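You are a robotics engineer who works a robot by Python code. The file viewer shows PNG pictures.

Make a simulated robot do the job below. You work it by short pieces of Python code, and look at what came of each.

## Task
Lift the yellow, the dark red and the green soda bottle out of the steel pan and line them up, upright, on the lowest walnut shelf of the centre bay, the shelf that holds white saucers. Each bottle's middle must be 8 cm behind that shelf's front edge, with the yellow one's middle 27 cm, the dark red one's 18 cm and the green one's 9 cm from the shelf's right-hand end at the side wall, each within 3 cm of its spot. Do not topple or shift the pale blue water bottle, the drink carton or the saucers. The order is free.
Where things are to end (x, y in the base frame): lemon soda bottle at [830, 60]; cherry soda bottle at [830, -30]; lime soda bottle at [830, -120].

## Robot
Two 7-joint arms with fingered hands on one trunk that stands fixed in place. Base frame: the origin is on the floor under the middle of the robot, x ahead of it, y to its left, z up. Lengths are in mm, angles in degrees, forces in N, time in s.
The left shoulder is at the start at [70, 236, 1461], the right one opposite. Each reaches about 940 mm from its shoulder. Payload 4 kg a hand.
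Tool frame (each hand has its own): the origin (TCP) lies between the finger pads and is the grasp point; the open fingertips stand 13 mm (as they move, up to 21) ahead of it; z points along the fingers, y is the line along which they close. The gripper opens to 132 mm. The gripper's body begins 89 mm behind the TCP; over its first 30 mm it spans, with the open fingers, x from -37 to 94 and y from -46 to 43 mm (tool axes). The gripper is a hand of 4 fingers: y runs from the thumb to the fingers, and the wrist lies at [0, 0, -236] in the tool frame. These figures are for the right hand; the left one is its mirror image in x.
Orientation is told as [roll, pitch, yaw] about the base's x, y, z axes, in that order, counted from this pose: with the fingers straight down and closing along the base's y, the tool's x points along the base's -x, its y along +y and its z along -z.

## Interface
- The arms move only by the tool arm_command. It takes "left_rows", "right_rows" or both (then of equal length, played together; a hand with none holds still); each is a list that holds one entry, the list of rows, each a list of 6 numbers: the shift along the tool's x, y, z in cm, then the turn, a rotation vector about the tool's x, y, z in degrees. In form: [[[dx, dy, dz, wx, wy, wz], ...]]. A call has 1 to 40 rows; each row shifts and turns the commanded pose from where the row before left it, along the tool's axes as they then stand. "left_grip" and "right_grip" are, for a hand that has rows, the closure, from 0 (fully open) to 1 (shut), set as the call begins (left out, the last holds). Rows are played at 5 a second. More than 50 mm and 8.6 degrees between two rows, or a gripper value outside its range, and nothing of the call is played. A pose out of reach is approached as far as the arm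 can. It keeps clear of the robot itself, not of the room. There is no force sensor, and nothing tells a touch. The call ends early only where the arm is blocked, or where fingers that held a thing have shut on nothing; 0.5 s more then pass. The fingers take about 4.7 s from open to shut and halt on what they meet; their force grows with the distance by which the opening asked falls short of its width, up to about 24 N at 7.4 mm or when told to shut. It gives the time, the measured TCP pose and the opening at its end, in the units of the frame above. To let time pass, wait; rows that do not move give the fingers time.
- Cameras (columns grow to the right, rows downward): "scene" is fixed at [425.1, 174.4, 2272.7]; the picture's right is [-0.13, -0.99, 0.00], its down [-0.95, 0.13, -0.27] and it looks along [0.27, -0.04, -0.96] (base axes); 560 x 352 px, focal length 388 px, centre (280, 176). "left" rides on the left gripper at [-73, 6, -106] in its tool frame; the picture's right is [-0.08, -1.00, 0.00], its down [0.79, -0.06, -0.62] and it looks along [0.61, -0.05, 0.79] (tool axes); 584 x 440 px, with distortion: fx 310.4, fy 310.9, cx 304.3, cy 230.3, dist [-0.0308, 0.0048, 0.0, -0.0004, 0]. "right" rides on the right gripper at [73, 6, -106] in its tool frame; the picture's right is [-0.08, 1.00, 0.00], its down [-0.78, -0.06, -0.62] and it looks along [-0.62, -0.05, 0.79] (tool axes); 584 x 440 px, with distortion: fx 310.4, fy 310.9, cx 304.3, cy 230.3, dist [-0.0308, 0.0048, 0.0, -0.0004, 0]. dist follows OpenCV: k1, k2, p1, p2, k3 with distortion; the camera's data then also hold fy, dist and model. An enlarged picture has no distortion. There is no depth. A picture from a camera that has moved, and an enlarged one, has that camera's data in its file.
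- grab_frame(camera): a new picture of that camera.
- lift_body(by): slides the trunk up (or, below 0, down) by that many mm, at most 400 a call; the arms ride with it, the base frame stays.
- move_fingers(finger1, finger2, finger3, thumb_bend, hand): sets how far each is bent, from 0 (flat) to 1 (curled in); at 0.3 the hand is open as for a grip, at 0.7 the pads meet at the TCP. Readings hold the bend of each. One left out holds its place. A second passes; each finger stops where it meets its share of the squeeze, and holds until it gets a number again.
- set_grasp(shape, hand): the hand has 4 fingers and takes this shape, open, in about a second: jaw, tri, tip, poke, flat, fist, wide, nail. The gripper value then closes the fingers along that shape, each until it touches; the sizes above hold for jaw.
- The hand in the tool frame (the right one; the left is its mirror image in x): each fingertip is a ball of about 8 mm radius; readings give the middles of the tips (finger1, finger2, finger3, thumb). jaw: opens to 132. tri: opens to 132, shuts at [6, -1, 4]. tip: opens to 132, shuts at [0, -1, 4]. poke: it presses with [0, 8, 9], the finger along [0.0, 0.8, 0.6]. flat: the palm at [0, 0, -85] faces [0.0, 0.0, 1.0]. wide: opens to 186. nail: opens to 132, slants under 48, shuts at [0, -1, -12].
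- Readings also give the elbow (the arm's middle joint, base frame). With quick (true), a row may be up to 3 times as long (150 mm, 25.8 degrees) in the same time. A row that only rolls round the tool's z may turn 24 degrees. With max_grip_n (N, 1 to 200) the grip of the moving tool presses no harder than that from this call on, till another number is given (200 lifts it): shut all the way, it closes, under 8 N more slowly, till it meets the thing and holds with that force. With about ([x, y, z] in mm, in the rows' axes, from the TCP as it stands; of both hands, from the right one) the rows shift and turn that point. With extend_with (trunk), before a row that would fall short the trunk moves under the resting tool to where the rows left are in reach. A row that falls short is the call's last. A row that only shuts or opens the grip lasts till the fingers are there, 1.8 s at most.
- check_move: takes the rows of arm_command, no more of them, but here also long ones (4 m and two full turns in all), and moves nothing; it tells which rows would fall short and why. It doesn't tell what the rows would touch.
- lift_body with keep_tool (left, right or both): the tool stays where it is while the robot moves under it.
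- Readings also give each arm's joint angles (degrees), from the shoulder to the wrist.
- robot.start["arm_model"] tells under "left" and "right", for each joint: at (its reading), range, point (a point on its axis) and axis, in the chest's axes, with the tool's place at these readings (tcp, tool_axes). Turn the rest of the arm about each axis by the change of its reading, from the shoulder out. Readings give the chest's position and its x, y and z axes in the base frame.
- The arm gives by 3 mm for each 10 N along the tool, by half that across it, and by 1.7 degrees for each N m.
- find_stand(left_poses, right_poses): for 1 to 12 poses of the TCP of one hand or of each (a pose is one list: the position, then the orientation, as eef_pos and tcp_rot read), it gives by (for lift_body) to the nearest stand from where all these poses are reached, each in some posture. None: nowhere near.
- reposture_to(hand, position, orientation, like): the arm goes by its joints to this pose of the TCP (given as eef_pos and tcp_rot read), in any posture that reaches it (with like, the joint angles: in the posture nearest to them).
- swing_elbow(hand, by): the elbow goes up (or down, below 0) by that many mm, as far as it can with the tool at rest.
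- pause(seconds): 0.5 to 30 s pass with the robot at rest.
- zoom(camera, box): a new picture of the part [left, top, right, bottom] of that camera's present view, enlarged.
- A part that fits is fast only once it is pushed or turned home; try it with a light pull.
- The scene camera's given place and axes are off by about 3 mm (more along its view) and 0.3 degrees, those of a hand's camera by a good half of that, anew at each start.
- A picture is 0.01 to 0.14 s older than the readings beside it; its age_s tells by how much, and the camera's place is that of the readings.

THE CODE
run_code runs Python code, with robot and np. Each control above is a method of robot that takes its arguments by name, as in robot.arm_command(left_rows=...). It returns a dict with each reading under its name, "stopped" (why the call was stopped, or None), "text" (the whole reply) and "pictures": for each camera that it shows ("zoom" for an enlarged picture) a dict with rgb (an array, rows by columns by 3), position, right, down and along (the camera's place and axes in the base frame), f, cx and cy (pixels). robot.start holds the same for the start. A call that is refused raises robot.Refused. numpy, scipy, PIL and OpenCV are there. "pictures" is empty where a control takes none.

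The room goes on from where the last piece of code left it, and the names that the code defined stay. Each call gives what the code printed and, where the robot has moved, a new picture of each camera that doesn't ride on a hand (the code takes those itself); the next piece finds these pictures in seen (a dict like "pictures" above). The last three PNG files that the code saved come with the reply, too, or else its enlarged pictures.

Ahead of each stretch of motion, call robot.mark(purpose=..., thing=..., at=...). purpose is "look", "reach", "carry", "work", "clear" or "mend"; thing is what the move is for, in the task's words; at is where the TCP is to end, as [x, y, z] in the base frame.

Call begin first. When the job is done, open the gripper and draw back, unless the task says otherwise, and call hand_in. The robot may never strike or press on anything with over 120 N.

Request:
begin()

```text
The code runs in /workdir/runs/start0.
time: 0.0
left_eef_pos: [431.2, 222.7, 1522.8]
left_tcp_rot: [0.0, 0.1, 0.0]
left_width: 131.8
left_shape: jaw
left_bend: [0.3, 0.3, 0.3, 0.3]
left_fingertips: [[-23.6, 73.1, 5.3], [-0.2, 73.5, 5.0], [23.2, 74.3, 4.6], [0.5, -76.1, 4.8]]
left_joint angles: [168.8, 22.9, -138.6, 99.5, -83.7, 65.3, -132.5]
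left_elbow: [157.7, 349.0, 1776.8]
right_eef_pos: [385.5, -142.4, 1522.9]
right_tcp_rot: [0.1, 0.1, 0.0]
right_width: 131.9
right_shape: jaw
right_bend: [0.3, 0.3, 0.3, 0.3]
right_fingertips: [[23.3, 74.7, 4.2], [-0.1, 73.6, 5.9], [-22.3, 74.0, 4.0], [-0.3, -75.3, 3.8]]
right_joint angles: [166.3, 23.6, -121.2, 106.0, -83.7, 65.9, 65.6]
right_elbow: [164.1, -350.5, 1778.0]
trunk travel left (down, up): [-940.0, 0.0]
chest position: [3.6, -0.2, 1461.6]
chest axes: [[1.0, -0.0002, -0.0024], [0.0002, 1.0, -0.0002], [0.0024, 0.0002, 1.0]]
at 0 s; pictures: scene
```

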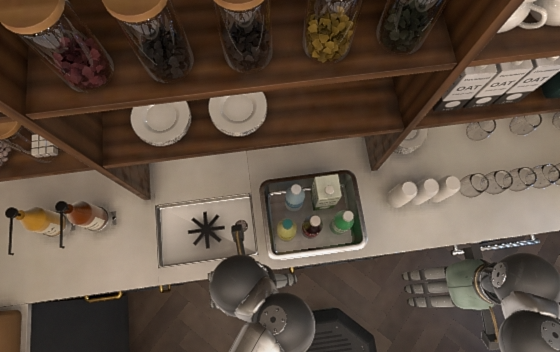

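```python
from PIL import Image
import json
print(robot.start.keys())
print(robot.start['arm_model'])
print({k:v for k,v in robot.start['pictures']['scene'].items() if k!='rgb'})
def save(p,name,s=1):
    im=Image.fromarray(p['rgb'])
    if s!=1: im=im.resize((int(im.width*s),int(im.height*s)),Image.LANCZOS)
    im.save(name)
L0=robot.grab_frame(camera='left')['pictures']['left']
R0=robot.grab_frame(camera='right')['pictures']['right']
save(L0,'l.png',1.5);save(R0,'r.png',1.5)
Z0=robot.zoom(camera='scene',box=[250,155,380,265])['pictures']['zoom']
save(Z0,'z.png',1.5)
for p in (L0,R0,Z0): print({k:v for k,v in p.items() if k!='rgb'},p['rgb'].shape)
```

```text
dict_keys(['stopped', 'text', 'time', 'left_eef_pos', 'left_tcp_rot', 'left_width', 'left_shape', 'left_bend', 'left_fingertips', 'left_joint angles', 'left_elbow', 'right_eef_pos', 'right_tcp_rot', 'right_width', 'right_shape', 'right_bend', 'right_fingertips', 'right_joint angles', 'right_elbow', 'trunk travel left (down, up)', 'chest position', 'chest axes', 'pictures', 'arm_model'])
{'left': {'at': [168.78, 22.9, -138.56, 99.55, -83.74, 65.27, -132.53], 'range': [[-66.0, 170.0], [-23.0, 147.0], [-147.0, 147.0], [2.0, 144.0], [-84.0, 84.0], [-115.0, 115.0], [-172.0, 172.0]], 'point': [[66.5, 162.0, 0.5], [66.5, 235.2, 0.5], [85.0, 275.8, 94.7], [152.7, 351.2, 317.9], [371.0, 173.6, 334.4], [423.6, 221.8, 301.8], [423.9, 221.8, 246.8]], 'axis': [[0.0, -1.0, -0.0002], [-0.9813, 0.0, 0.1923], [-0.1771, -0.389, -0.904], [0.5934, 0.6906, -0.4134], [-0.3049, -0.2825, -0.9095], [-0.6757, 0.7371, -0.0024], [-0.0038, -0.0002, 1.0]], 'slides': [False, False, False, False, False, False, False], 'tcp': [424.5, 221.8, 65.5], 'tool_axes': [[-1.0, 0.0002, -0.0038], [0.0002, 1.0, 0.0002], [0.0038, 0.0002, -1.0]]}, 'right': {'at':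 [166.26, 23.57, -121.21, 105.97, -83.71, 65.94, 65.57], 'range': [[-66.0, 170.0], [-23.0, 147.0], [-147.0, 147.0], [2.0, 144.0], [-84.0, 84.0], [-115.0, 115.0], [-172.0, 172.0]], 'point': [[66.5, -162.5, 0.4], [66.5, -235.8, 0.4], [89.0, -277.5, 93.2], [159.7, -350.2, 316.4], [312.0, -113.5, 333.2], [377.3, -143.1, 301.5], [377.5, -143.1, 246.5]], 'axis': [[0.0, -1.0, -0.0002], [0.972, 0.0, -0.2351], [0.2155, -0.4001, 0.8908], [-0.7826, 0.4748, 0.4026], [0.3679, -0.1689, 0.9144], [0.4133, 0.9106, 0.0019], [0.0037, 0.0004, -1.0]], 'slides': [False, False, False, False, False, False, False], 'tcp': [378.2, -143.0, 65.1], 'tool_axes': [[-1.0, -0.0003, -0.0037], [-0.0003, 1.0, 0.0004], [0.0037, 0.0004, -1.0]]}}
{'position': array([ 425.1,  174.4, 2272.7]), 'right': array([-0.1315, -0.9913,  0.    ]), 'down': array([-0.9541,  0.1266, -0.2713]), 'along': array([ 0.2689, -0.0357, -0.9625]), 'f': 387.8, 'cx': 280.0, 'cy': 176.0, 'age_s': 0.078}
{'position': array([ 505.8,  227.2, 1628.8]), 'right': array([ 7.630e-02, -9.971e-01,  5.000e-04]), 'down': array([-0.7854, -0.0598,  0.6161]), 'along': array([-0.6143, -0.0474, -0.7876]), 'f': 310.4, 'cx': 304.3, 'cy': 230.3, 'fy': 310.9, 'dist': array([-0.0308,  0.0048,  0.    , -0.0004,  0.    ]), 'model': 'radial', 'age_s': 0.076} (440, 584, 3)
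{'position': array([ 312.5, -136.7, 1631.4]), 'right': array([0.0778, 0.997 , 0.0015]), 'down': array([ 0.7857, -0.0622,  0.6155]), 'along': array([ 0.6137, -0.0467, -0.7881]), 'f': 310.4, 'cx': 304.3, 'cy': 230.3, 'fy': 310.9, 'dist': array([-0.0308,  0.0048,  0.    , -0.0004,  0.    ]), 'model': 'radial', 'age_s': 0.076} (440, 584, 3)
{'position': array([ 425.1,  174.4, 2272.7]), 'right': array([-0.1315, -0.9913,  0.    ]), 'down': array([-0.9541,  0.1266, -0.2713]), 'along': array([ 0.2689, -0.0357, -0.9625]), 'f': 1241.1, 'cx': 168.0, 'cy': 67.2, 'age_s': 0.078} (352, 560, 3)
at 0 s; pictures: l.png, r.png, z.png
```

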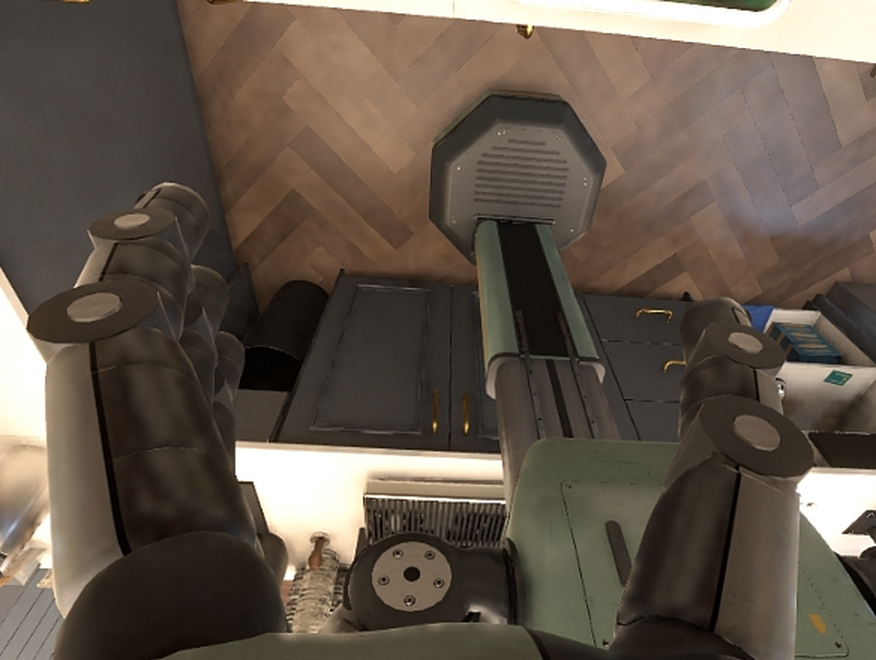

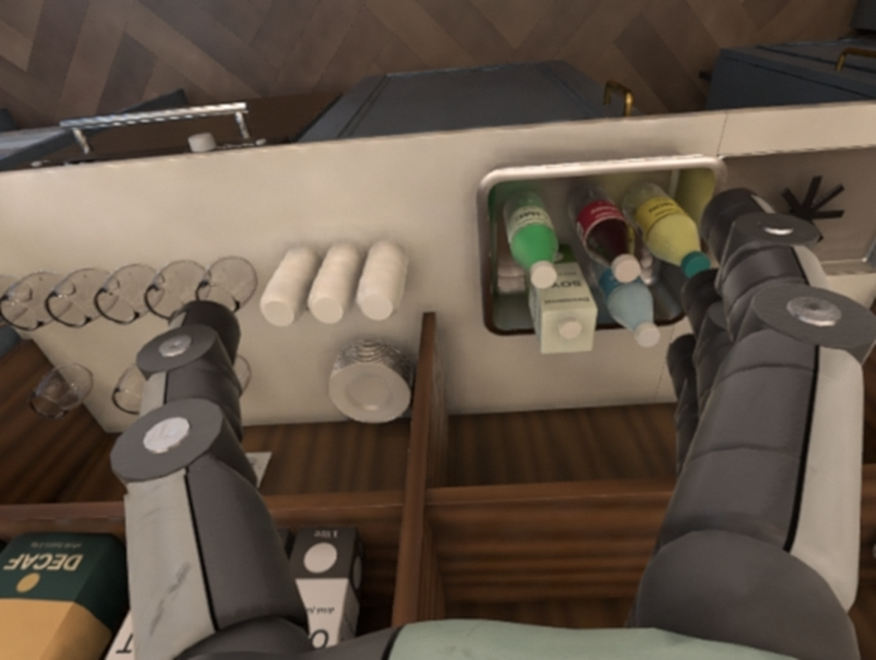

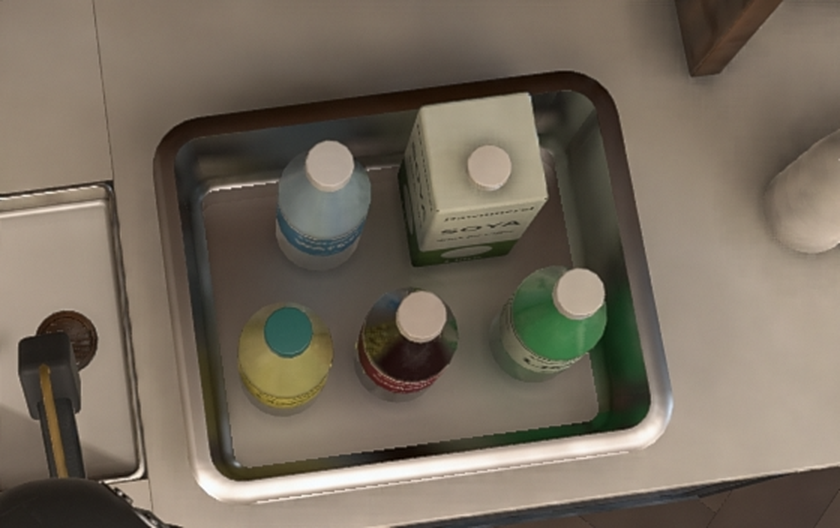

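```python
ZR=robot.zoom(camera='right',box=[305,95,495,240])['pictures']['zoom']
save(ZR,'zr.png',2)
ZS=robot.zoom(camera='scene',box=[255,165,375,260])['pictures']['zoom']
save(ZS,'zs.png',2)
S0=robot.grab_frame(camera='scene')['pictures']['scene']
save(S0,'s.png',2.5)
for p in (ZR,ZS): print({k:v for k,v in p.items() if k!='rgb'},p['rgb'].shape)
```

```text
{'position': array([ 312.5, -136.7, 1631.4]), 'right': array([0.0778, 0.997 , 0.0015]), 'down': array([ 0.7857, -0.0622,  0.6155]), 'along': array([ 0.6137, -0.0467, -0.7881]), 'f': 933.7, 'cx': -1.1, 'cy': 413.1, 'age_s': 0.076} (443, 584, 3)
{'position': array([ 425.1,  174.4, 2272.7]), 'right': array([-0.1315, -0.9913,  0.    ]), 'down': array([-0.9541,  0.1266, -0.2713]), 'along': array([ 0.2689, -0.0357, -0.9625]), 'f': 1437.1, 'cx': 150.3, 'cy': 40.8, 'age_s': 0.078} (352, 560, 3)
at 0 s; pictures: zr.png, zs.png, s.png
```

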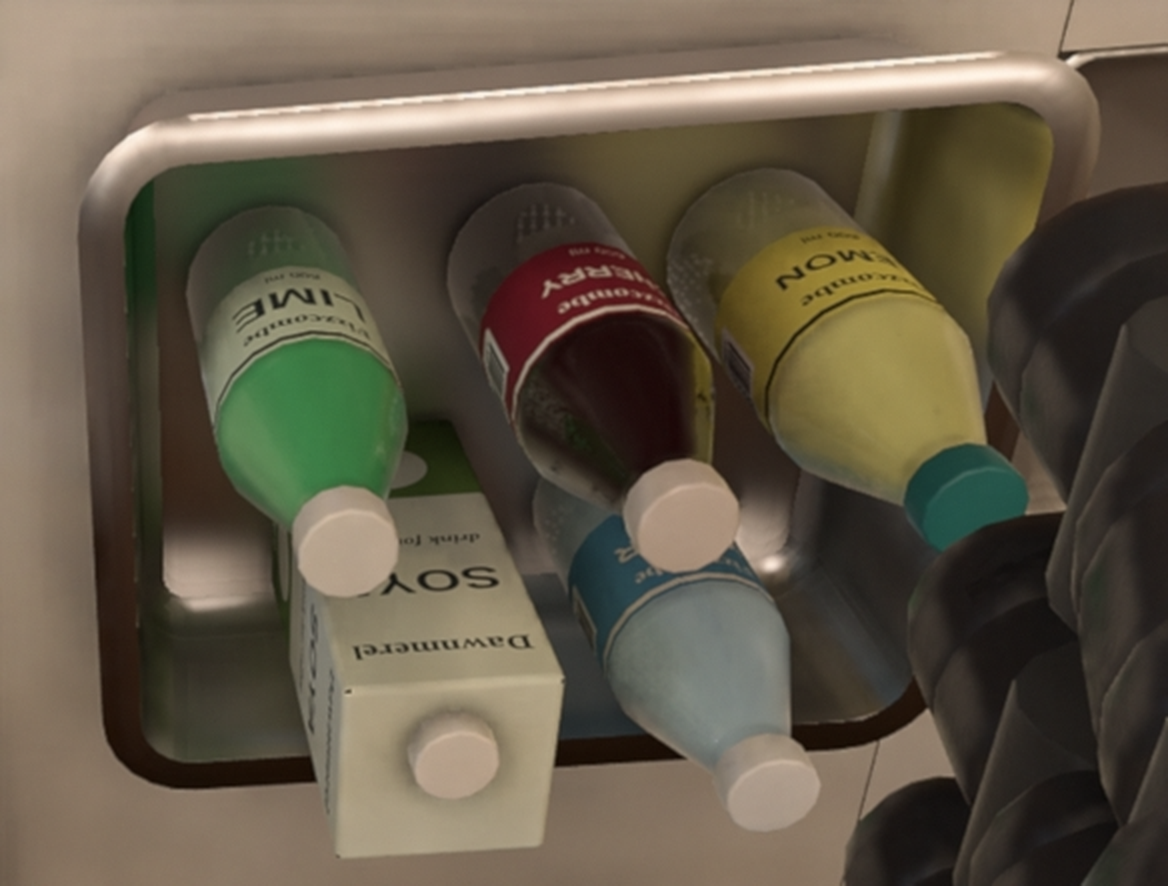

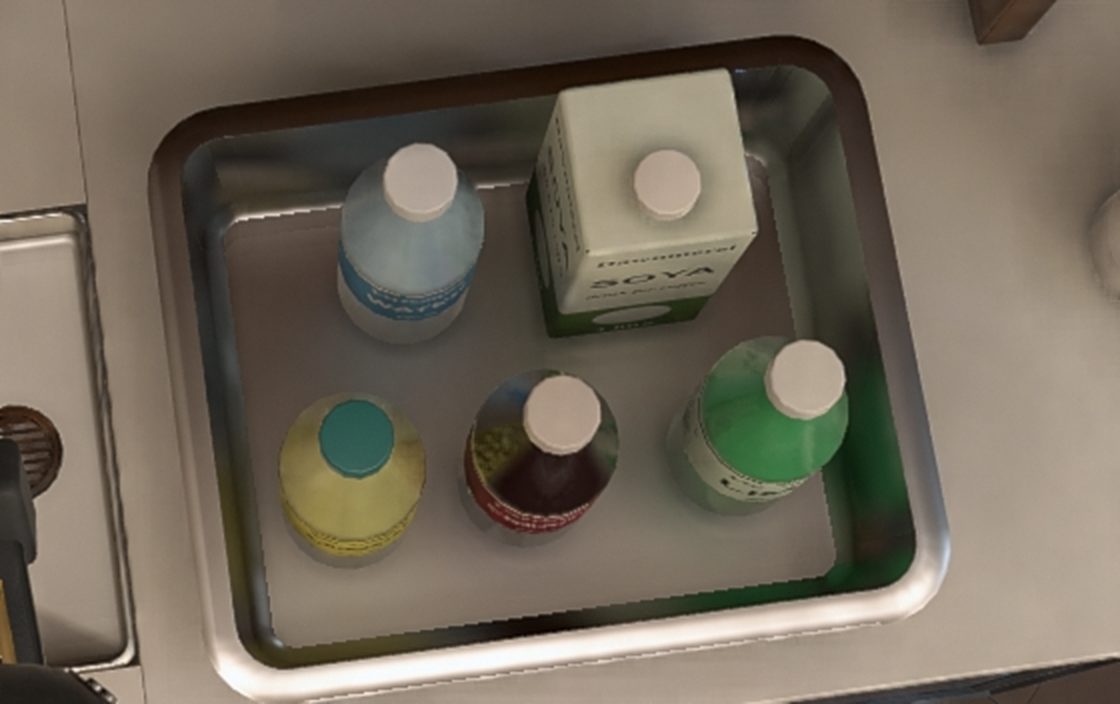

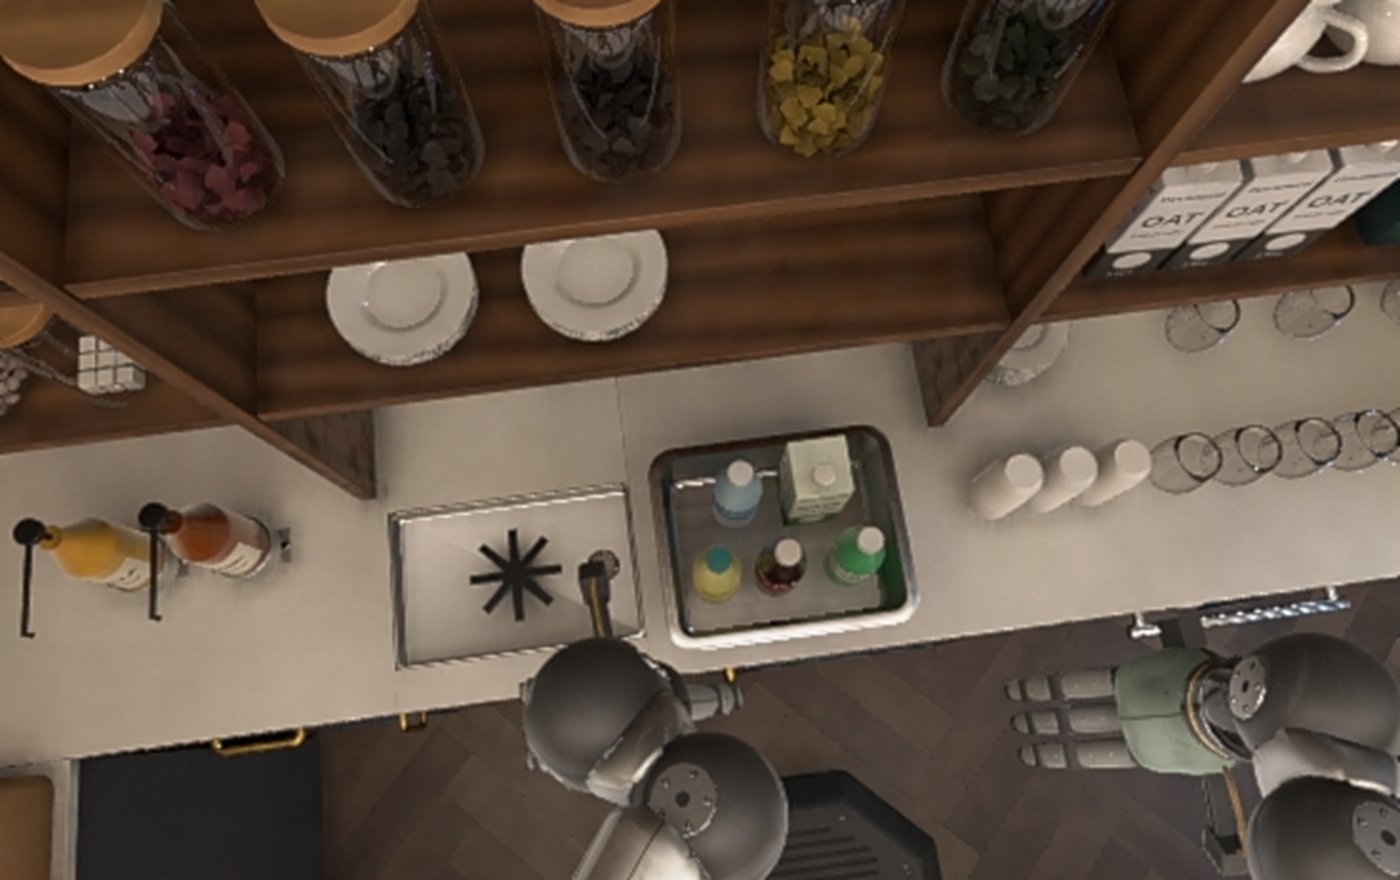

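```python
import cv2
def ray(p,u,v,s=1):
    u=(u+0.5)/s-0.5; v=(v+0.5)/s-0.5
    if 'dist' in p and p['dist'] is not None:
        K=np.array([[p['f'],0,p['cx']],[0,p.get('fy',p['f']),p['cy']],[0,0,1]])
        x,y=cv2.undistortPoints(np.array([[[u,v]]],float),K,np.array(p['dist']))[0,0]
    else:
        x=(u-p['cx'])/p['f']; y=(v-p['cy'])/p['f']
    d=np.array(p['along'])+x*np.array(p['right'])+y*np.array(p['down'])
    return np.array(p['position'],float),d/np.linalg.norm(d)
def tri(*rs):
    A=np.zeros((3,3));b=np.zeros(3)
    for o,d in rs:
        M=np.eye(3)-np.outer(d,d);A+=M;b+=M@o
    X=np.linalg.solve(A,b)
    return X.round(1),[round(float(np.linalg.norm(np.cross(X-o,d))),1) for o,d in rs]
def onp(r,ax,val):
    o,d=r; return (o+d*(val-o[ax])/d[ax]).round(1)
def proj(p,X,s=1):
    X=np.array(X,float)-p['position']
    x=X@p['right']/(X@p['along']);y=X@p['down']/(X@p['along'])
    if 'dist' in p and p['dist'] is not None:
        k1,k2,p1,p2,k3=p['dist'];r2=x*x+y*y;k=1+k1*r2+k2*r2*r2
        x,y=x*k+2*p1*x*y+p2*(r2+2*x*x),y*k+p1*(r2+2*y*y)+2*p2*x*y
    return ((p['cx']+p['f']*x+.5)*s-.5,(p['cy']+p.get('fy',p['f'])*y+.5)*s-.5)
for n,a,b in [('lime',(347,553),(806,377)),('cherry',(686,525),(563,413)),('lemon',(975,508),(356,437)),('water',(772,793),(420,178)),('cartoncap',(455,763),(667,182)),('cartonFL',(563,678),(588,250)),('cartonFR',(347,690),(756,232)),('cartonBR',(338,857),(728,70)),('cartonBL',(543,845),(562,91))]:
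    print(n,tri(ray(ZR,*a,2),ray(ZS,*b,2)))
print('divider foot',tri(ray(R0,429,313,1.5),ray(S0,936,426,2.5)))
print('shelf corner',tri(ray(R0,426,505,1.5),ray(S0,1010,322,2.5)))
print('shelf corner',tri(ray(R0,426,490,1.5),ray(S0,1005,330,2.5)))
for uv in [(1010,322),(1005,330),(258,413),(1140,158),(1133,173),(66,286),(75,298)]: print(uv,onp(ray(S0,*uv,2.5),0,750))
Z1=robot.zoom(camera='scene',box=[340,40,480,180])['pictures']['zoom']
save(Z1,'z1.png',2)
Z2=robot.zoom(camera='right',box=[220,190,480,420])['pictures']['zoom']
save(Z2,'z2.png',2)
Z3=robot.zoom(camera='scene',box=[150,180,300,290])['pictures']['zoom']
save(Z3,'z3.png',2)
```

```text
lime (array([ 595.6,  -52.2, 1143.4]), [2.7, 2.7])
cherry (array([ 593.9,   46.3, 1143.9]), [2.3, 2.3])
lemon (array([ 594.9,  129.1, 1144.4]), [1.8, 1.8])
water (array([ 695.7,   88.6, 1144.7]), [2.2, 2.2])
cartoncap (array([ 683.4,  -12.3, 1133.6]), [2.6, 2.6])
cartonFL (array([ 662. ,   23.1, 1120.4]), [1.8, 1.8])
cartonFR (array([ 660.4,  -46.8, 1121.1]), [2.3, 2.3])
cartonBR (array([ 729.8,  -47.3, 1122.3]), [2.5, 2.5])
cartonBL (array([ 729.7,   23.2, 1123. ]), [2.2, 2.2])
divider foot (array([ 779.9, -219.6,  926.8]), [3.5, 3.5])
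shelf corner (array([ 777. , -204.4, 1324.3]), [3.6, 3.6])
shelf corner (array([ 776. , -205. , 1304.8]), [3.8, 3.8])
(1010, 322) [ 750.  -172.8 1394.6]
(1005, 330) [ 750.  -174.3 1373.6]
(258, 413) [ 750.   551.4 1402. ]
(1140, 158) [ 750.  -173.3 1684.1]
(1133, 173) [ 750.  -177.2 1664. ]
(66, 286) [ 750.   554.3 1684. ]
(75, 298) [ 750.   559.3 1666.3]
at 0 s; pictures: z1.png, z2.png, z3.png
```

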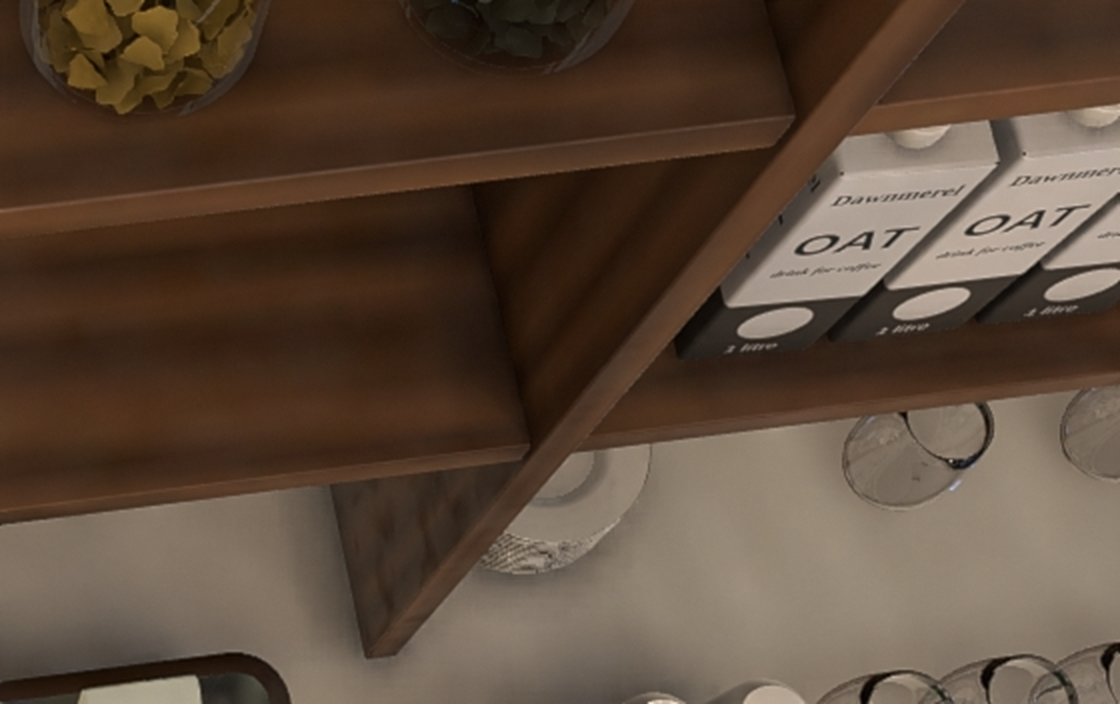

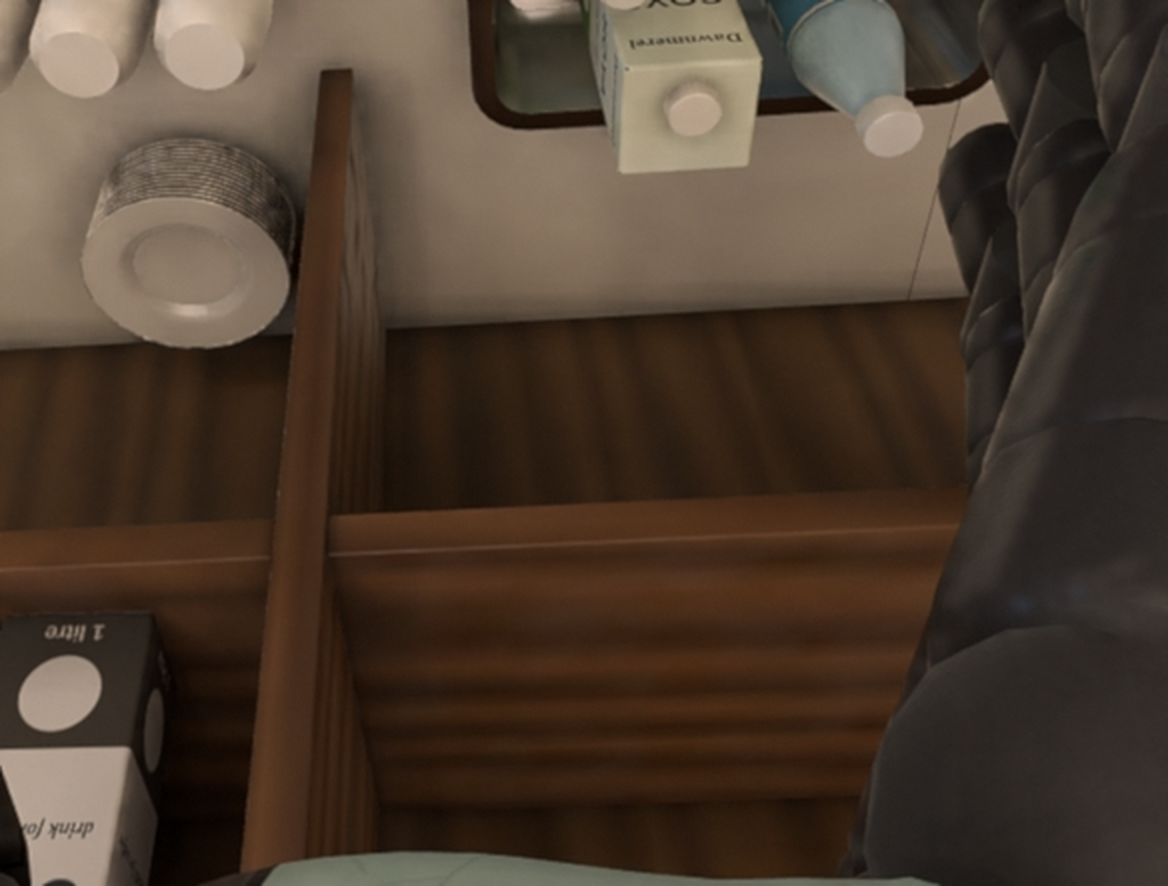

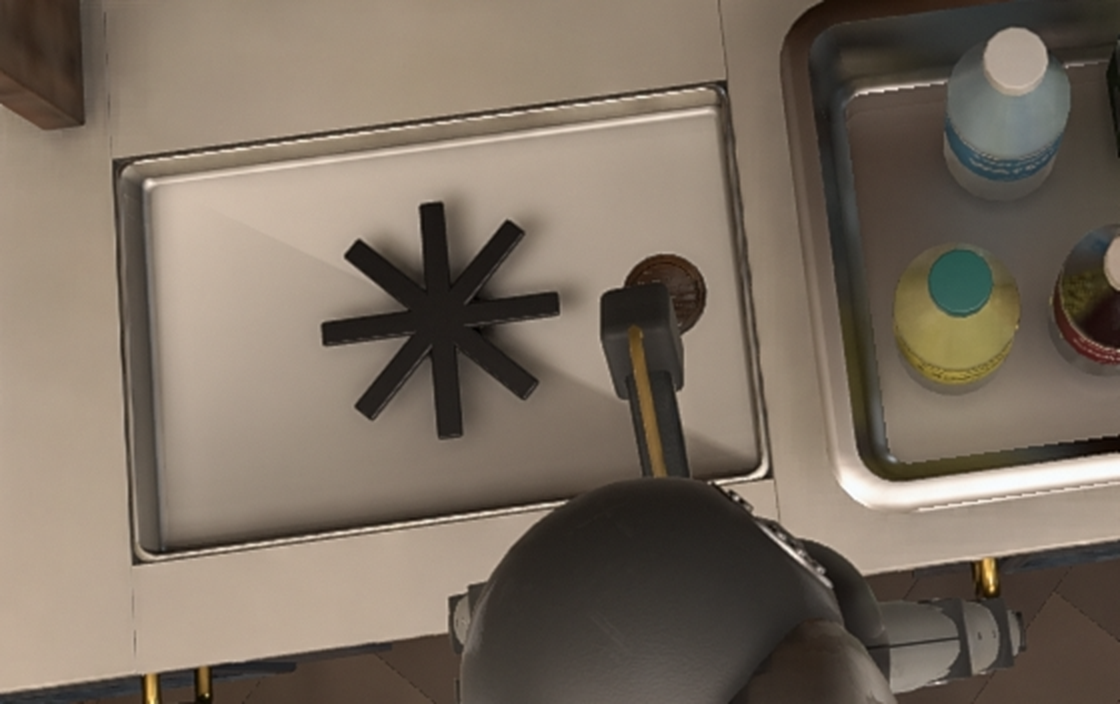

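```python
print('shelf top',tri(ray(Z2,328,554,2),ray(Z1,529,444,2)))
print('shelf bot',tri(ray(Z2,330,516,2),ray(Z1,523,460,2)))
print('div foot L',tri(ray(Z2,352,69,2),ray(Z1,366,658,2)))
print('div foot R',tri(ray(Z2,321,70,2),ray(Z1,395,655,2)))
for x in (750,760,770,780):
    print(x,onp(ray(Z2,328,554,2),0,x),onp(ray(Z1,529,444,2),0,x),onp(ray(Z1,795,115,2),0,x),onp(ray(Z1,776,146,2),0,x))
print('edge',onp(ray(Z2,328,554,2),2,1322),onp(ray(Z2,955,524,2),2,1322),onp(ray(Z1,529,444,2),2,1322),onp(ray(Z1,0,507,2),2,1322))
print('back',onp(ray(Z2,381,808,2),2,1322),onp(ray(Z2,387,329,2),2,920))
print('counter front',onp(ray(R0,0,171,1.5),2,920),onp(ray(R0,870,101,1.5),2,920),onp(ray(S0,1400,577,2.5),2,920),onp(ray(S0,80,757,2.5),2,920))
print('sink corner',tri(ray(R0,718,156,1.5),ray(Z3,774,478,2)))
print(Z2['f'],Z2['cx'],Z2['cy'],Z1['f'],Z1['cx'],Z1['cy'])
# robot fingertips in scene for calibration
from scipy.spatial.transform import Rotation as Rot
RB=np.array([[-1,0,0],[0,1,0],[0,0,-1]],float)
def rpy2R(r): return Rot.from_euler('xyz',r,degrees=True).as_matrix()@RB
def R2rpy(R): return Rot.from_matrix(R@RB.T).as_euler('xyz',degrees=True)
Z4=robot.zoom(camera='scene',box=[390,250,530,340])['pictures']['zoom']
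im=cv2.resize(Z4['rgb'],None,fx=2,fy=2,interpolation=cv2.INTER_CUBIC)
st=robot.start
for t in st['right_fingertips']:
    X=np.array(st['right_eef_pos'])+rpy2R(st['right_tcp_rot'])@np.array(t)
    u,v=proj(Z4,X,2);print(u,v);cv2.circle(im,(int(u),int(v)),4,(255,0,0),-1)
Image.fromarray(im).save('z4.png')
```

```text
shelf top (array([ 778.6, -205.3, 1321.9]), [3.2, 3.2])
shelf bot (array([ 776.4, -206. , 1303.9]), [2.1, 2.1])
div foot L (array([ 778.4, -208.6,  927.2]), [3.0, 3.0])
div foot R (array([ 778.4, -230.7,  925.6]), [3.5, 3.5])
750 [ 750.  -203.8 1342.3] [ 750.  -172.3 1396.5] [ 750.  -174.9 1684. ] [ 750.  -177.2 1663.8]
760 [ 760.  -205.3 1335.7] [ 760.  -183.  1369.5] [ 760.  -185.7 1665.9] [ 760.  -188.  1645.1]
770 [ 770.  -206.8 1329.1] [ 770.  -193.6 1342.6] [ 770.  -196.4 1647.8] [ 770.  -198.8 1626.3]
780 [ 780.  -208.4 1322.5] [ 780.  -204.3 1315.6] [ 780.  -207.2 1629.7] [ 780.  -209.6 1607.6]
edge [ 780.8 -208.5 1322. ] [ 780.2   71.4 1322. ] [ 777.6 -201.8 1322. ] [ 779.2   78.5 1322. ]
back [1041.1 -208.1 1322. ] [1057.5 -210.6  920. ]
counter front [ 473.3 -849.5  920. ] [477.8 434.7 920. ] [ 479.1 -816.3  920. ] [479.  998.5 920. ]
sink corner (array([536.2, 233.4, 928.2]), [1.8, 1.8])
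587.5 202.9 76.8 975.1 -46.9 341.9
202.52228687121806 410.92519963043367
182.6083512739001 308.02587352828357
162.9493796979932 212.9699446725731
791.7823058996289 222.30203904697078
at 0 s; pictures: z4.png
```

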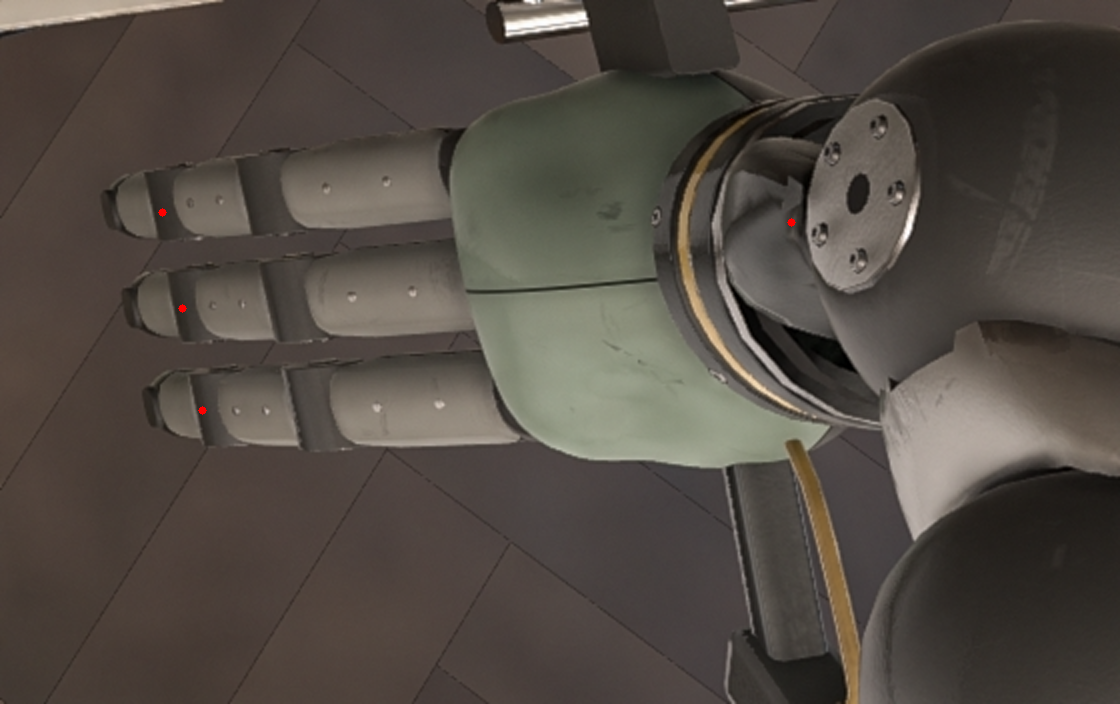

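```python
def axis_rz(r,c):
    o,d=r
    t=((c[0]-o[0])*d[0]+(c[1]-o[1])*d[1])/(d[0]**2+d[1]**2)
    X=o+t*d
    return round(float(np.hypot(X[0]-c[0],X[1]-c[1])),1),round(float(X[2]),1)
def cyl_hit(r,c,R):
    o,d=r; q=o[:2]-np.array(c[:2]);a=d[:2]@d[:2];b=2*q@d[:2];cc=q@q-R*R
    t=(-b-np.sqrt(b*b-4*a*cc))/(2*a);return (o+t*d).round(1)
caps={n:onp(ray(ZR,*a,2),2,1143) for n,a in [('lime',(347,553)),('cherry',(686,525)),('lemon',(975,508)),('water',(772,793))]}
print(caps)
c=caps['lime']
for uv in [(190,290),(202,360),(215,420),(405,400),(380,325),(345,245),(293,528),(386,500)]: print(uv,axis_rz(ray(ZR,*uv,2),c))
for uv in [(300,338),(285,267),(268,206)]: print(uv,cyl_hit(ray(ZR,*uv,2),c,32))
# rim
for z in (1000,1025,1050,1075):
    print(z,'front in',onp(ray(ZR,600,133,2),2,z),onp(ray(ZS,580,630,2),2,z),'right in',onp(ray(ZR,133,450,2),2,z),onp(ray(ZS,875,320,2),2,z),'back out',onp(ray(ZR,250,786,2),2,z),onp(ray(ZS,500,72,2),2,z))
print(tri(ray(ZR,100,150,2),ray(ZS,938,598,2)),tri(ray(ZR,125,770,2),ray(ZS,838,50,2)),tri(ray(ZR,1075,68,2),ray(ZS,228,690,2)))
Z5=robot.zoom(camera='right',box=[325,110,425,200])['pictures']['zoom']
im=cv2.resize(Z5['rgb'],None,fx=2,fy=2,interpolation=cv2.INTER_CUBIC)
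def circ(im,p,c,r,z,s,col=(255,0,0)):
    for a in np.linspace(0,2*np.pi,48):
        u,v=proj(p,[c[0]+r*np.cos(a),c[1]+r*np.sin(a),z],s);cv2.circle(im,(int(round(u)),int(round(v))),1,col,-1)
for r,z in [(15.5,1143),(15.5,1128),(32,1055),(32,990),(32,927)]: circ(im,Z5,caps['lime'],r,z,2)
Image.fromarray(im).save('z5.png')
```

```text
{'lime': array([ 597.9,  -54. , 1143. ]), 'cherry': array([ 596.3,   45.3, 1143. ]), 'lemon': array([ 597.3,  129. , 1143. ]), 'water': array([ 698.9,   88.1, 1143. ])}
(190, 290) (29.2, 922.8)
(202, 360) (30.2, 988.2)
(215, 420) (30.0, 1037.7)
(405, 400) (31.6, 1068.6)
(380, 325) (33.1, 1010.3)
(345, 245) (32.1, 933.5)
(293, 528) (13.5, 1120.2)
(386, 500) (15.6, 1121.7)
(300, 338) [ 566.1  -57.9 1059.2]
(285, 267) [565.9 -55.5 999.8]
(268, 206) [565.9 -54.5 940.1]
1000 front in [ 528.    48.2 1000. ] [ 518.3   39.2 1000. ] right in [ 631.5 -110.6 1000. ] [ 636.6 -113.9 1000. ] back out [ 790.8  -66.5 1000. ] [ 773.4   35.8 1000. ]
1025 front in [ 519.5   40.9 1025. ] [ 516.5   41.8 1025. ] right in [ 618.9 -111.6 1025. ] [ 632.4 -108.3 1025. ] back out [ 771.9  -69.3 1025. ] [ 766.6   38.5 1025. ]
1050 front in [ 511.    33.6 1050. ] [ 514.6   44.5 1050. ] right in [ 606.2 -112.6 1050. ] [ 628.3 -102.6 1050. ] back out [ 753.   -72.1 1050. ] [ 759.7   41.2 1050. ]
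1075 front in [ 502.4   26.3 1075. ] [ 512.8   47.1 1075. ] right in [ 593.6 -113.7 1075. ] [ 624.1  -97.  1075. ] back out [ 734.   -74.9 1075. ] [ 752.9   43.9 1075. ]
(array([ 512.2, -116.4, 1018.6]), [3.0, 3.0]) (array([ 758.3, -117.3, 1024.5]), [2.8, 2.8]) (array([ 513.5,  193.9, 1013. ]), [1.5, 1.5])
at 0 s; pictures: z5.png
```

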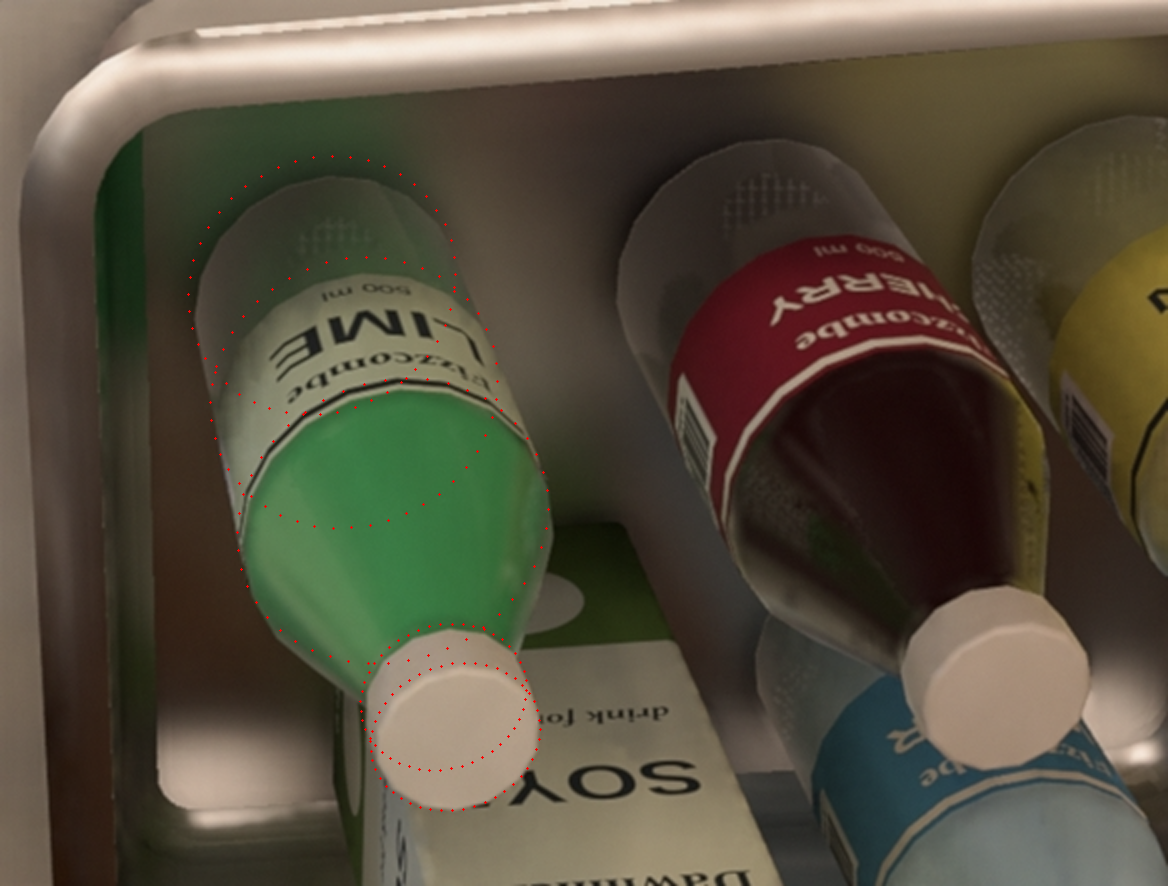

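```python
def tool_ray(p,st,hand,u,v,s):
    o,d=ray(p,u,v,s);R=rpy2R(st[hand+'_tcp_rot']);return R.T@(o-np.array(st[hand+'_eef_pos'])),R.T@d
for uv,x in [((93,307),-33.5),((131,222),-32.5),((756,432),-11),((750,342),-10),((28,325),-33),((160,300),-33),((698,425),-11),((812,445),-11)]:
    print(uv,onp(tool_ray(L0,st,'left',*uv,1.5),0,x))
print('cam housing',[onp(ray(Z3,630,288,2),2,z) for z in (1630,1645,1660)])
print('saucers',[ (onp(ray(S0,667,268,2.5),2,z),onp(ray(S0,595,270,2.5),2,z)) for z in (1330,1360,1390)])
AM=robot.start['arm_model']
def fk(hand,q,chest=None):
    m=AM[hand];R=np.eye(3);t=np.zeros(3);pts=[]
    for i in range(7):
        a=np.array(m['axis'][i]);p=np.array(m['point'][i]);pts.append(R@p+t)
        Ri=Rot.from_rotvec(a/np.linalg.norm(a)*np.radians(q[i]-m['at'][i])).as_matrix()
        t=R@(p-Ri@p)+t;R=R@Ri
    C=np.array(st['chest axes']).T;c=np.array(st['chest position'] if chest is None else chest)
    return C@(R@np.array(m['tcp'])+t)+c, C@R@np.array(m['tool_axes']).T, [C@p+c for p in pts]
print(fk('right',st['right_joint angles']))
def Rg(yaw,tilt):
    y=np.radians(yaw);t=np.radians(tilt)
    z=np.array([np.cos(y)*np.cos(t),np.sin(y)*np.cos(t),-np.sin(t)])
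    x=np.array([np.cos(y)*np.sin(t),np.sin(y)*np.sin(t),np.cos(t)])
    return np.column_stack([x,np.cross(z,x),z])
for hand,poses in [('right',[([597,129,1052],-40),([597,45,1052],-25),([597,-54,1052],-25),([845,60,1445],20),([845,-30,1445],20),([845,-120,1445],5)]),('left',[([597,129,1052],25),([597,45,1052],40),([597,-54,1052],20),([845,60,1445],-25),([845,-30,1445],-25),([845,-120,1445],-25)])]:
    P=[list(map(float,list(p)+list(R2rpy(Rg(y,20))))) for p,y in poses]
    print(hand,robot.find_stand(**{hand+'_poses':P})['text'])
Z6=robot.zoom(camera='scene',box=[195,75,285,150])['pictures']['zoom']
save(Z6,'z6.png',2)
```

```text
(93, 307) [-33.5  55.  -49.5]
(131, 222) [-32.5  66.8 -18.2]
(756, 432) [-11.  -58.7 -46.1]
(750, 342) [-10.  -74.4 -14.6]
(28, 325) [-33.   61.6 -54. ]
(160, 300) [-33.   47.1 -45.9]
(698, 425) [-11.  -47.4 -45. ]
(812, 445) [-11.  -68.7 -48.8]
cam housing [array([ 530.5,  234.4, 1630. ]), array([ 528.1,  233. , 1645. ]), array([ 525.6,  231.6, 1660. ])]
saucers [(array([ 882.4,  149.9, 1330. ]), array([ 890.2,  226.1, 1330. ])), (array([ 867.9,  150.7, 1360. ]), array([ 875.4,  224.4, 1360. ])), (array([ 853.3,  151.5, 1390. ]), array([ 860.6,  222.8, 1390. ]))]
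(array([ 381.9320284 , -143.38520043, 1525.97243375]), array([[-1.00000670e+00,  2.26654813e-05,  2.48464331e-03],
       [ 2.09895764e-05,  1.00000016e+00,  1.13174273e-04],
       [-2.48448080e-03,  1.14819297e-04, -1.00000673e+00]]), [array([  70.06846, -162.71322, 1461.8729 ]), array([  70.05378977, -236.01322   , 1461.88756002]), array([  92.69822721, -277.7491423 , 1554.63652475]), array([ 163.75031233, -350.53830403, 1777.69628266]), array([ 316.07193961, -113.83065257, 1794.19502184]), array([ 381.31932539, -143.41738484, 1762.37405748]), array([ 381.4524852 , -143.43316096, 1707.37369779])])
right by: None
left by: 0.0
at 0 s; pictures: scene, z6.png
```

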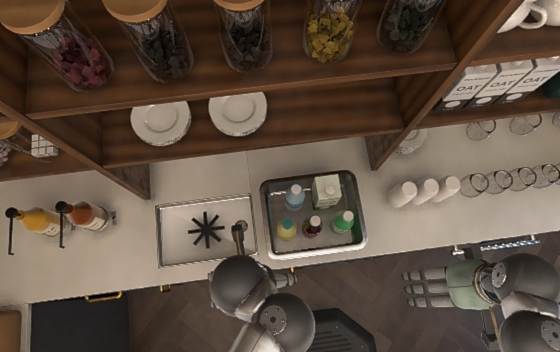

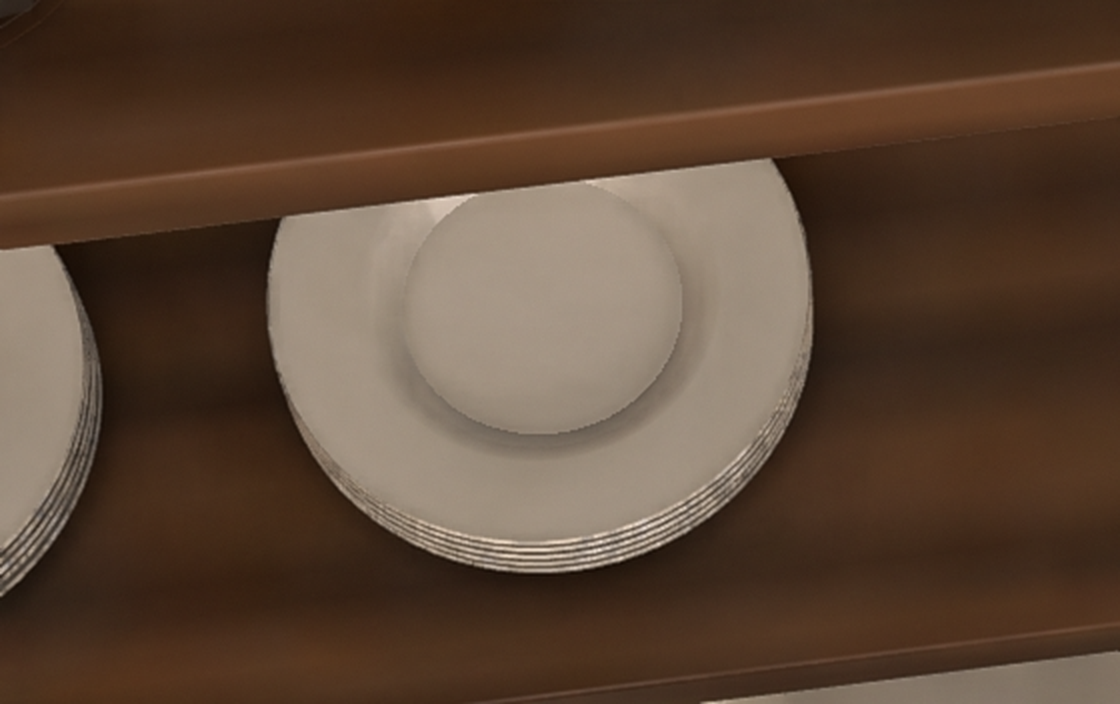

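```python
from scipy.optimize import least_squares
def RG(hand,yaw,tilt):
    R=Rg(yaw,tilt)
    return R if hand=='right' else R@np.diag([-1,-1,1])
def ik(hand,p,R,q0,chest=None,w=0.02):
    lo,hi=np.array(AM[hand]['range']).T
    q0=np.clip(q0,lo+.01,hi-.01)
    def f(q):
        P,Q,_=fk(hand,q,chest)
        return np.r_[P-p,3*np.degrees(Rot.from_matrix(Q@R.T).as_rotvec()),w*(q-q0)]
    r=least_squares(f,q0,bounds=(lo,hi),max_nfev=40)
    return r.x,np.linalg.norm(r.fun[:6])
def hand_spheres(hand,opening):
    S=[]
    for x,sg in [(23,1),(0,1),(-23,1),(0,-1)]:
        yt=opening/2+8+(0 if sg>0 else 2)
        zt=-90+np.sqrt(103**2-(yt-39)**2)
        for a in np.linspace(0,1,12):
            S.append([x,sg*(35+(yt-35)*a+6*np.sin(np.pi*a)),-90+(zt+90)*a,11-2.5*a])
    for x in (-28,-14,0,14,28):
        for y in (-34,-17,0,17,34):
            for z in (-97,-112,-126): S.append([x,y,z,12])
    for z in (-150,-175,-200): S.append([0,0,z,36])
    S.append([0,0,-236,55]);S.append([80,6,-110,22])
    S=np.array(S,float)
    if hand=='left': S[:,0]*=-1
    return S
def d_bottle(P,c,z0):
    prof=np.array([[0,0],[31,0],[31,137],[14,190],[15,198],[15,214],[0,214]],float)
    r=np.hypot(P[:,0]-c[0],P[:,1]-c[1]);z=P[:,2]-z0;Q=np.c_[r,z];d=np.full(len(P),1e9)
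    for a,b in zip(prof[:-1],prof[1:]):
        t=np.clip((Q-a)@(b-a)/((b-a)@(b-a)),0,1);d=np.minimum(d,np.linalg.norm(Q-a-t[:,None]*(b-a),axis=1))
    ins=(z>0)&(z<214)&(r<np.interp(z,prof[1:-1,1],prof[1:-1,0]))
    return np.where(ins,-d,d)
def d_box(P,lo,hi):
    q=np.maximum(np.array(lo)-P,P-np.array(hi));return np.linalg.norm(np.maximum(q,0),axis=1)+np.minimum(q.max(1),0)
BOX={'rimF':([503,-125,925],[518,200,1028]),'rimB':([753,-125,925],[768,200,1028]),'rimR':([503,-125,925],[768,-110,1028]),'rimL':([503,185,925],[768,200,1028]),'carton':([660,-49,925],[732,23,1123]),'shelf':([778,-900,1300],[1050,900,1321]),'upper':([778,-900,1608],[1050,900,1630]),'wall':([776,-232,925],[1050,-208,2000]),'saucer':([800,146,1320],[955,305,1375]),'counter':([478,-900,880],[1050,900,926])}
def clear(hand,p,R,opening,bots):
    S=hand_spheres(hand,opening);P=S[:,:3]@R.T+p
    out={k:float((d_box(P,*b)-S[:,3]).min()) for k,b in BOX.items()}
    for k,(c,z0) in bots.items(): out[k]=float((d_bottle(P,c,z0)-S[:,3]).min())
    return {k:round(v) for k,v in sorted(out.items(),key=lambda kv:kv[1])[:3]}
B={k:(v[:2],929) for k,v in caps.items()}
for tilt,z in [(15,1056),(20,1054)]:
  print('tilt',tilt)
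  for name,others,yaws in [('lime',['cherry','lemon','water'],(-20,-10,0,10,20)),('cherry',['lemon','water'],(0,20,30,40,50)),('lemon',['water'],(-20,0,10,20,30))]:
    for yaw in yaws:
        R=RG('left',yaw,tilt);p=np.r_[caps[name][:2],z]-R[:,2]*4
        q,e=ik('left',p,R,np.array([30,20,-20,60,0,0,0.]))
        print(name,yaw,clear('left',p,R,78,{k:B[k] for k in others}),q.round(),round(e,1))
```

```text
tilt 15
lime -20 {'cherry': 4, 'rimF': 15, 'rimR': 18} [-10. -12. -23.  99.   5. -18.  74.] 0.1
lime -10 {'cherry': 9, 'rimF': 15, 'rimR': 18} [ -9. -14. -30.  95.  23. -13.  72.] 0.0
lime 0 {'cherry': 12, 'rimF': 15, 'rimR': 18} [ -8. -20. -33.  89.  36.  -6.  70.] 0.0
lime 10 {'cherry': 12, 'rimF': 13, 'rimR': 16} [ -2. -23. -39.  80.  53.  -2.  76.] 0.0
lime 20 {'rimF': 12, 'cherry': 13, 'rimR': 15} [ 13. -23. -54.  62.  77. -12.  92.] 0.1
cherry 0 {'lemon': -4, 'rimF': 14, 'carton': 47} [-14. -17. -20. 102.  20. -12.  69.] 0.0
cherry 20 {'lemon': -2, 'rimF': 11, 'carton': 31} [ -6. -23. -30.  88.  52.  -0.  72.] 0.0
cherry 30 {'lemon': 1, 'rimF': 11, 'carton': 24} [  5. -23. -38.  74.  72.  -2.  83.] 0.0
cherry 40 {'lemon': 6, 'rimF': 10, 'carton': 17} [ 13. -23. -44.  64.  84.  -8.  91.] 12.8
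cherry 50 {'rimF': 11, 'carton': 12, 'lemon': 13} [ 13. -23. -43.  64.  84.  -8.  93.] 40.1
lemon -20 {'rimL': 1, 'rimF': 15, 'water': 69} [-13.  -2.   2. 108. -22. -20.  91.] 0.0
lemon 0 {'rimL': 1, 'rimF': 14, 'water': 54} [-17. -18.  -5. 108.   5. -17.  71.] 0.0
lemon 10 {'rimL': 1, 'rimF': 13, 'water': 46} [-15. -18. -13. 105.  23. -11.  69.] 0.0
lemon 20 {'rimL': 3, 'rimF': 12, 'water': 38} [-12. -22. -18.  99.  37.  -4.  68.] 0.0
lemon 30 {'rimL': 6, 'rimF': 11, 'water': 31} [ -5. -23. -23.  90.  54.   1.  72.] 0.0
tilt 20
lime -20 {'cherry': 4, 'rimR': 16, 'rimF': 22} [ -9. -14. -23. 100.   7. -26.  72.] 0.0
lime -10 {'cherry': 9, 'rimR': 15, 'rimF': 21} [-10. -19. -27.  97.  22. -19.  66.] 0.0
lime 0 {'cherry': 12, 'rimR': 16, 'rimF': 18} [ -8. -23. -31.  91.  36. -12.  66.] 0.0
lime 10 {'cherry': 12, 'rimR': 16, 'rimF': 17} [ -0. -23. -40.  81.  56. -10.  74.] 0.0
lime 20 {'cherry': 11, 'rimF': 15, 'rimR': 18} [ 13. -23. -53.  65.  77. -18.  88.] 0.1
cherry 0 {'lemon': -4, 'rimF': 18, 'carton': 47} [-12. -15. -23. 104.  27. -20.  69.] 0.0
cherry 20 {'lemon': -4, 'rimF': 14, 'carton': 31} [ -5. -23. -31.  90.  55.  -7.  70.] 0.0
cherry 30 {'lemon': -1, 'rimF': 13, 'carton': 24} [  6. -23. -38.  77.  74.  -8.  80.] 0.0
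cherry 40 {'lemon': 4, 'rimF': 12, 'carton': 18} [ 13. -23. -43.  67.  84. -13.  88.] 12.6
cherry 50 {'lemon': 11, 'carton': 13, 'rimF': 13} [ 13. -23. -42.  67.  84. -13.  92.] 39.2
lemon -20 {'rimL': 0, 'rimF': 22, 'water': 67} [-12.  -3.   3. 110. -24. -29.  91.] 0.0
lemon 0 {'rimL': 1, 'rimF': 18, 'water': 54} [-16. -18.  -6. 110.   8. -24.  69.] 0.0
lemon 10 {'rimL': 1, 'rimF': 16, 'water': 46} [-13. -17. -16. 106.  28. -18.  68.] 0.0
lemon 20 {'rimL': 3, 'rimF': 15, 'water': 38} [-10. -23. -18. 101.  40. -11.  65.] 0.1
lemon 30 {'rimL': 7, 'rimF': 13, 'water': 31} [ -4. -23. -24.  92.  57.  -6.  70.] 0.0
at 0 s; pictures: none, as the robot has not moved
```

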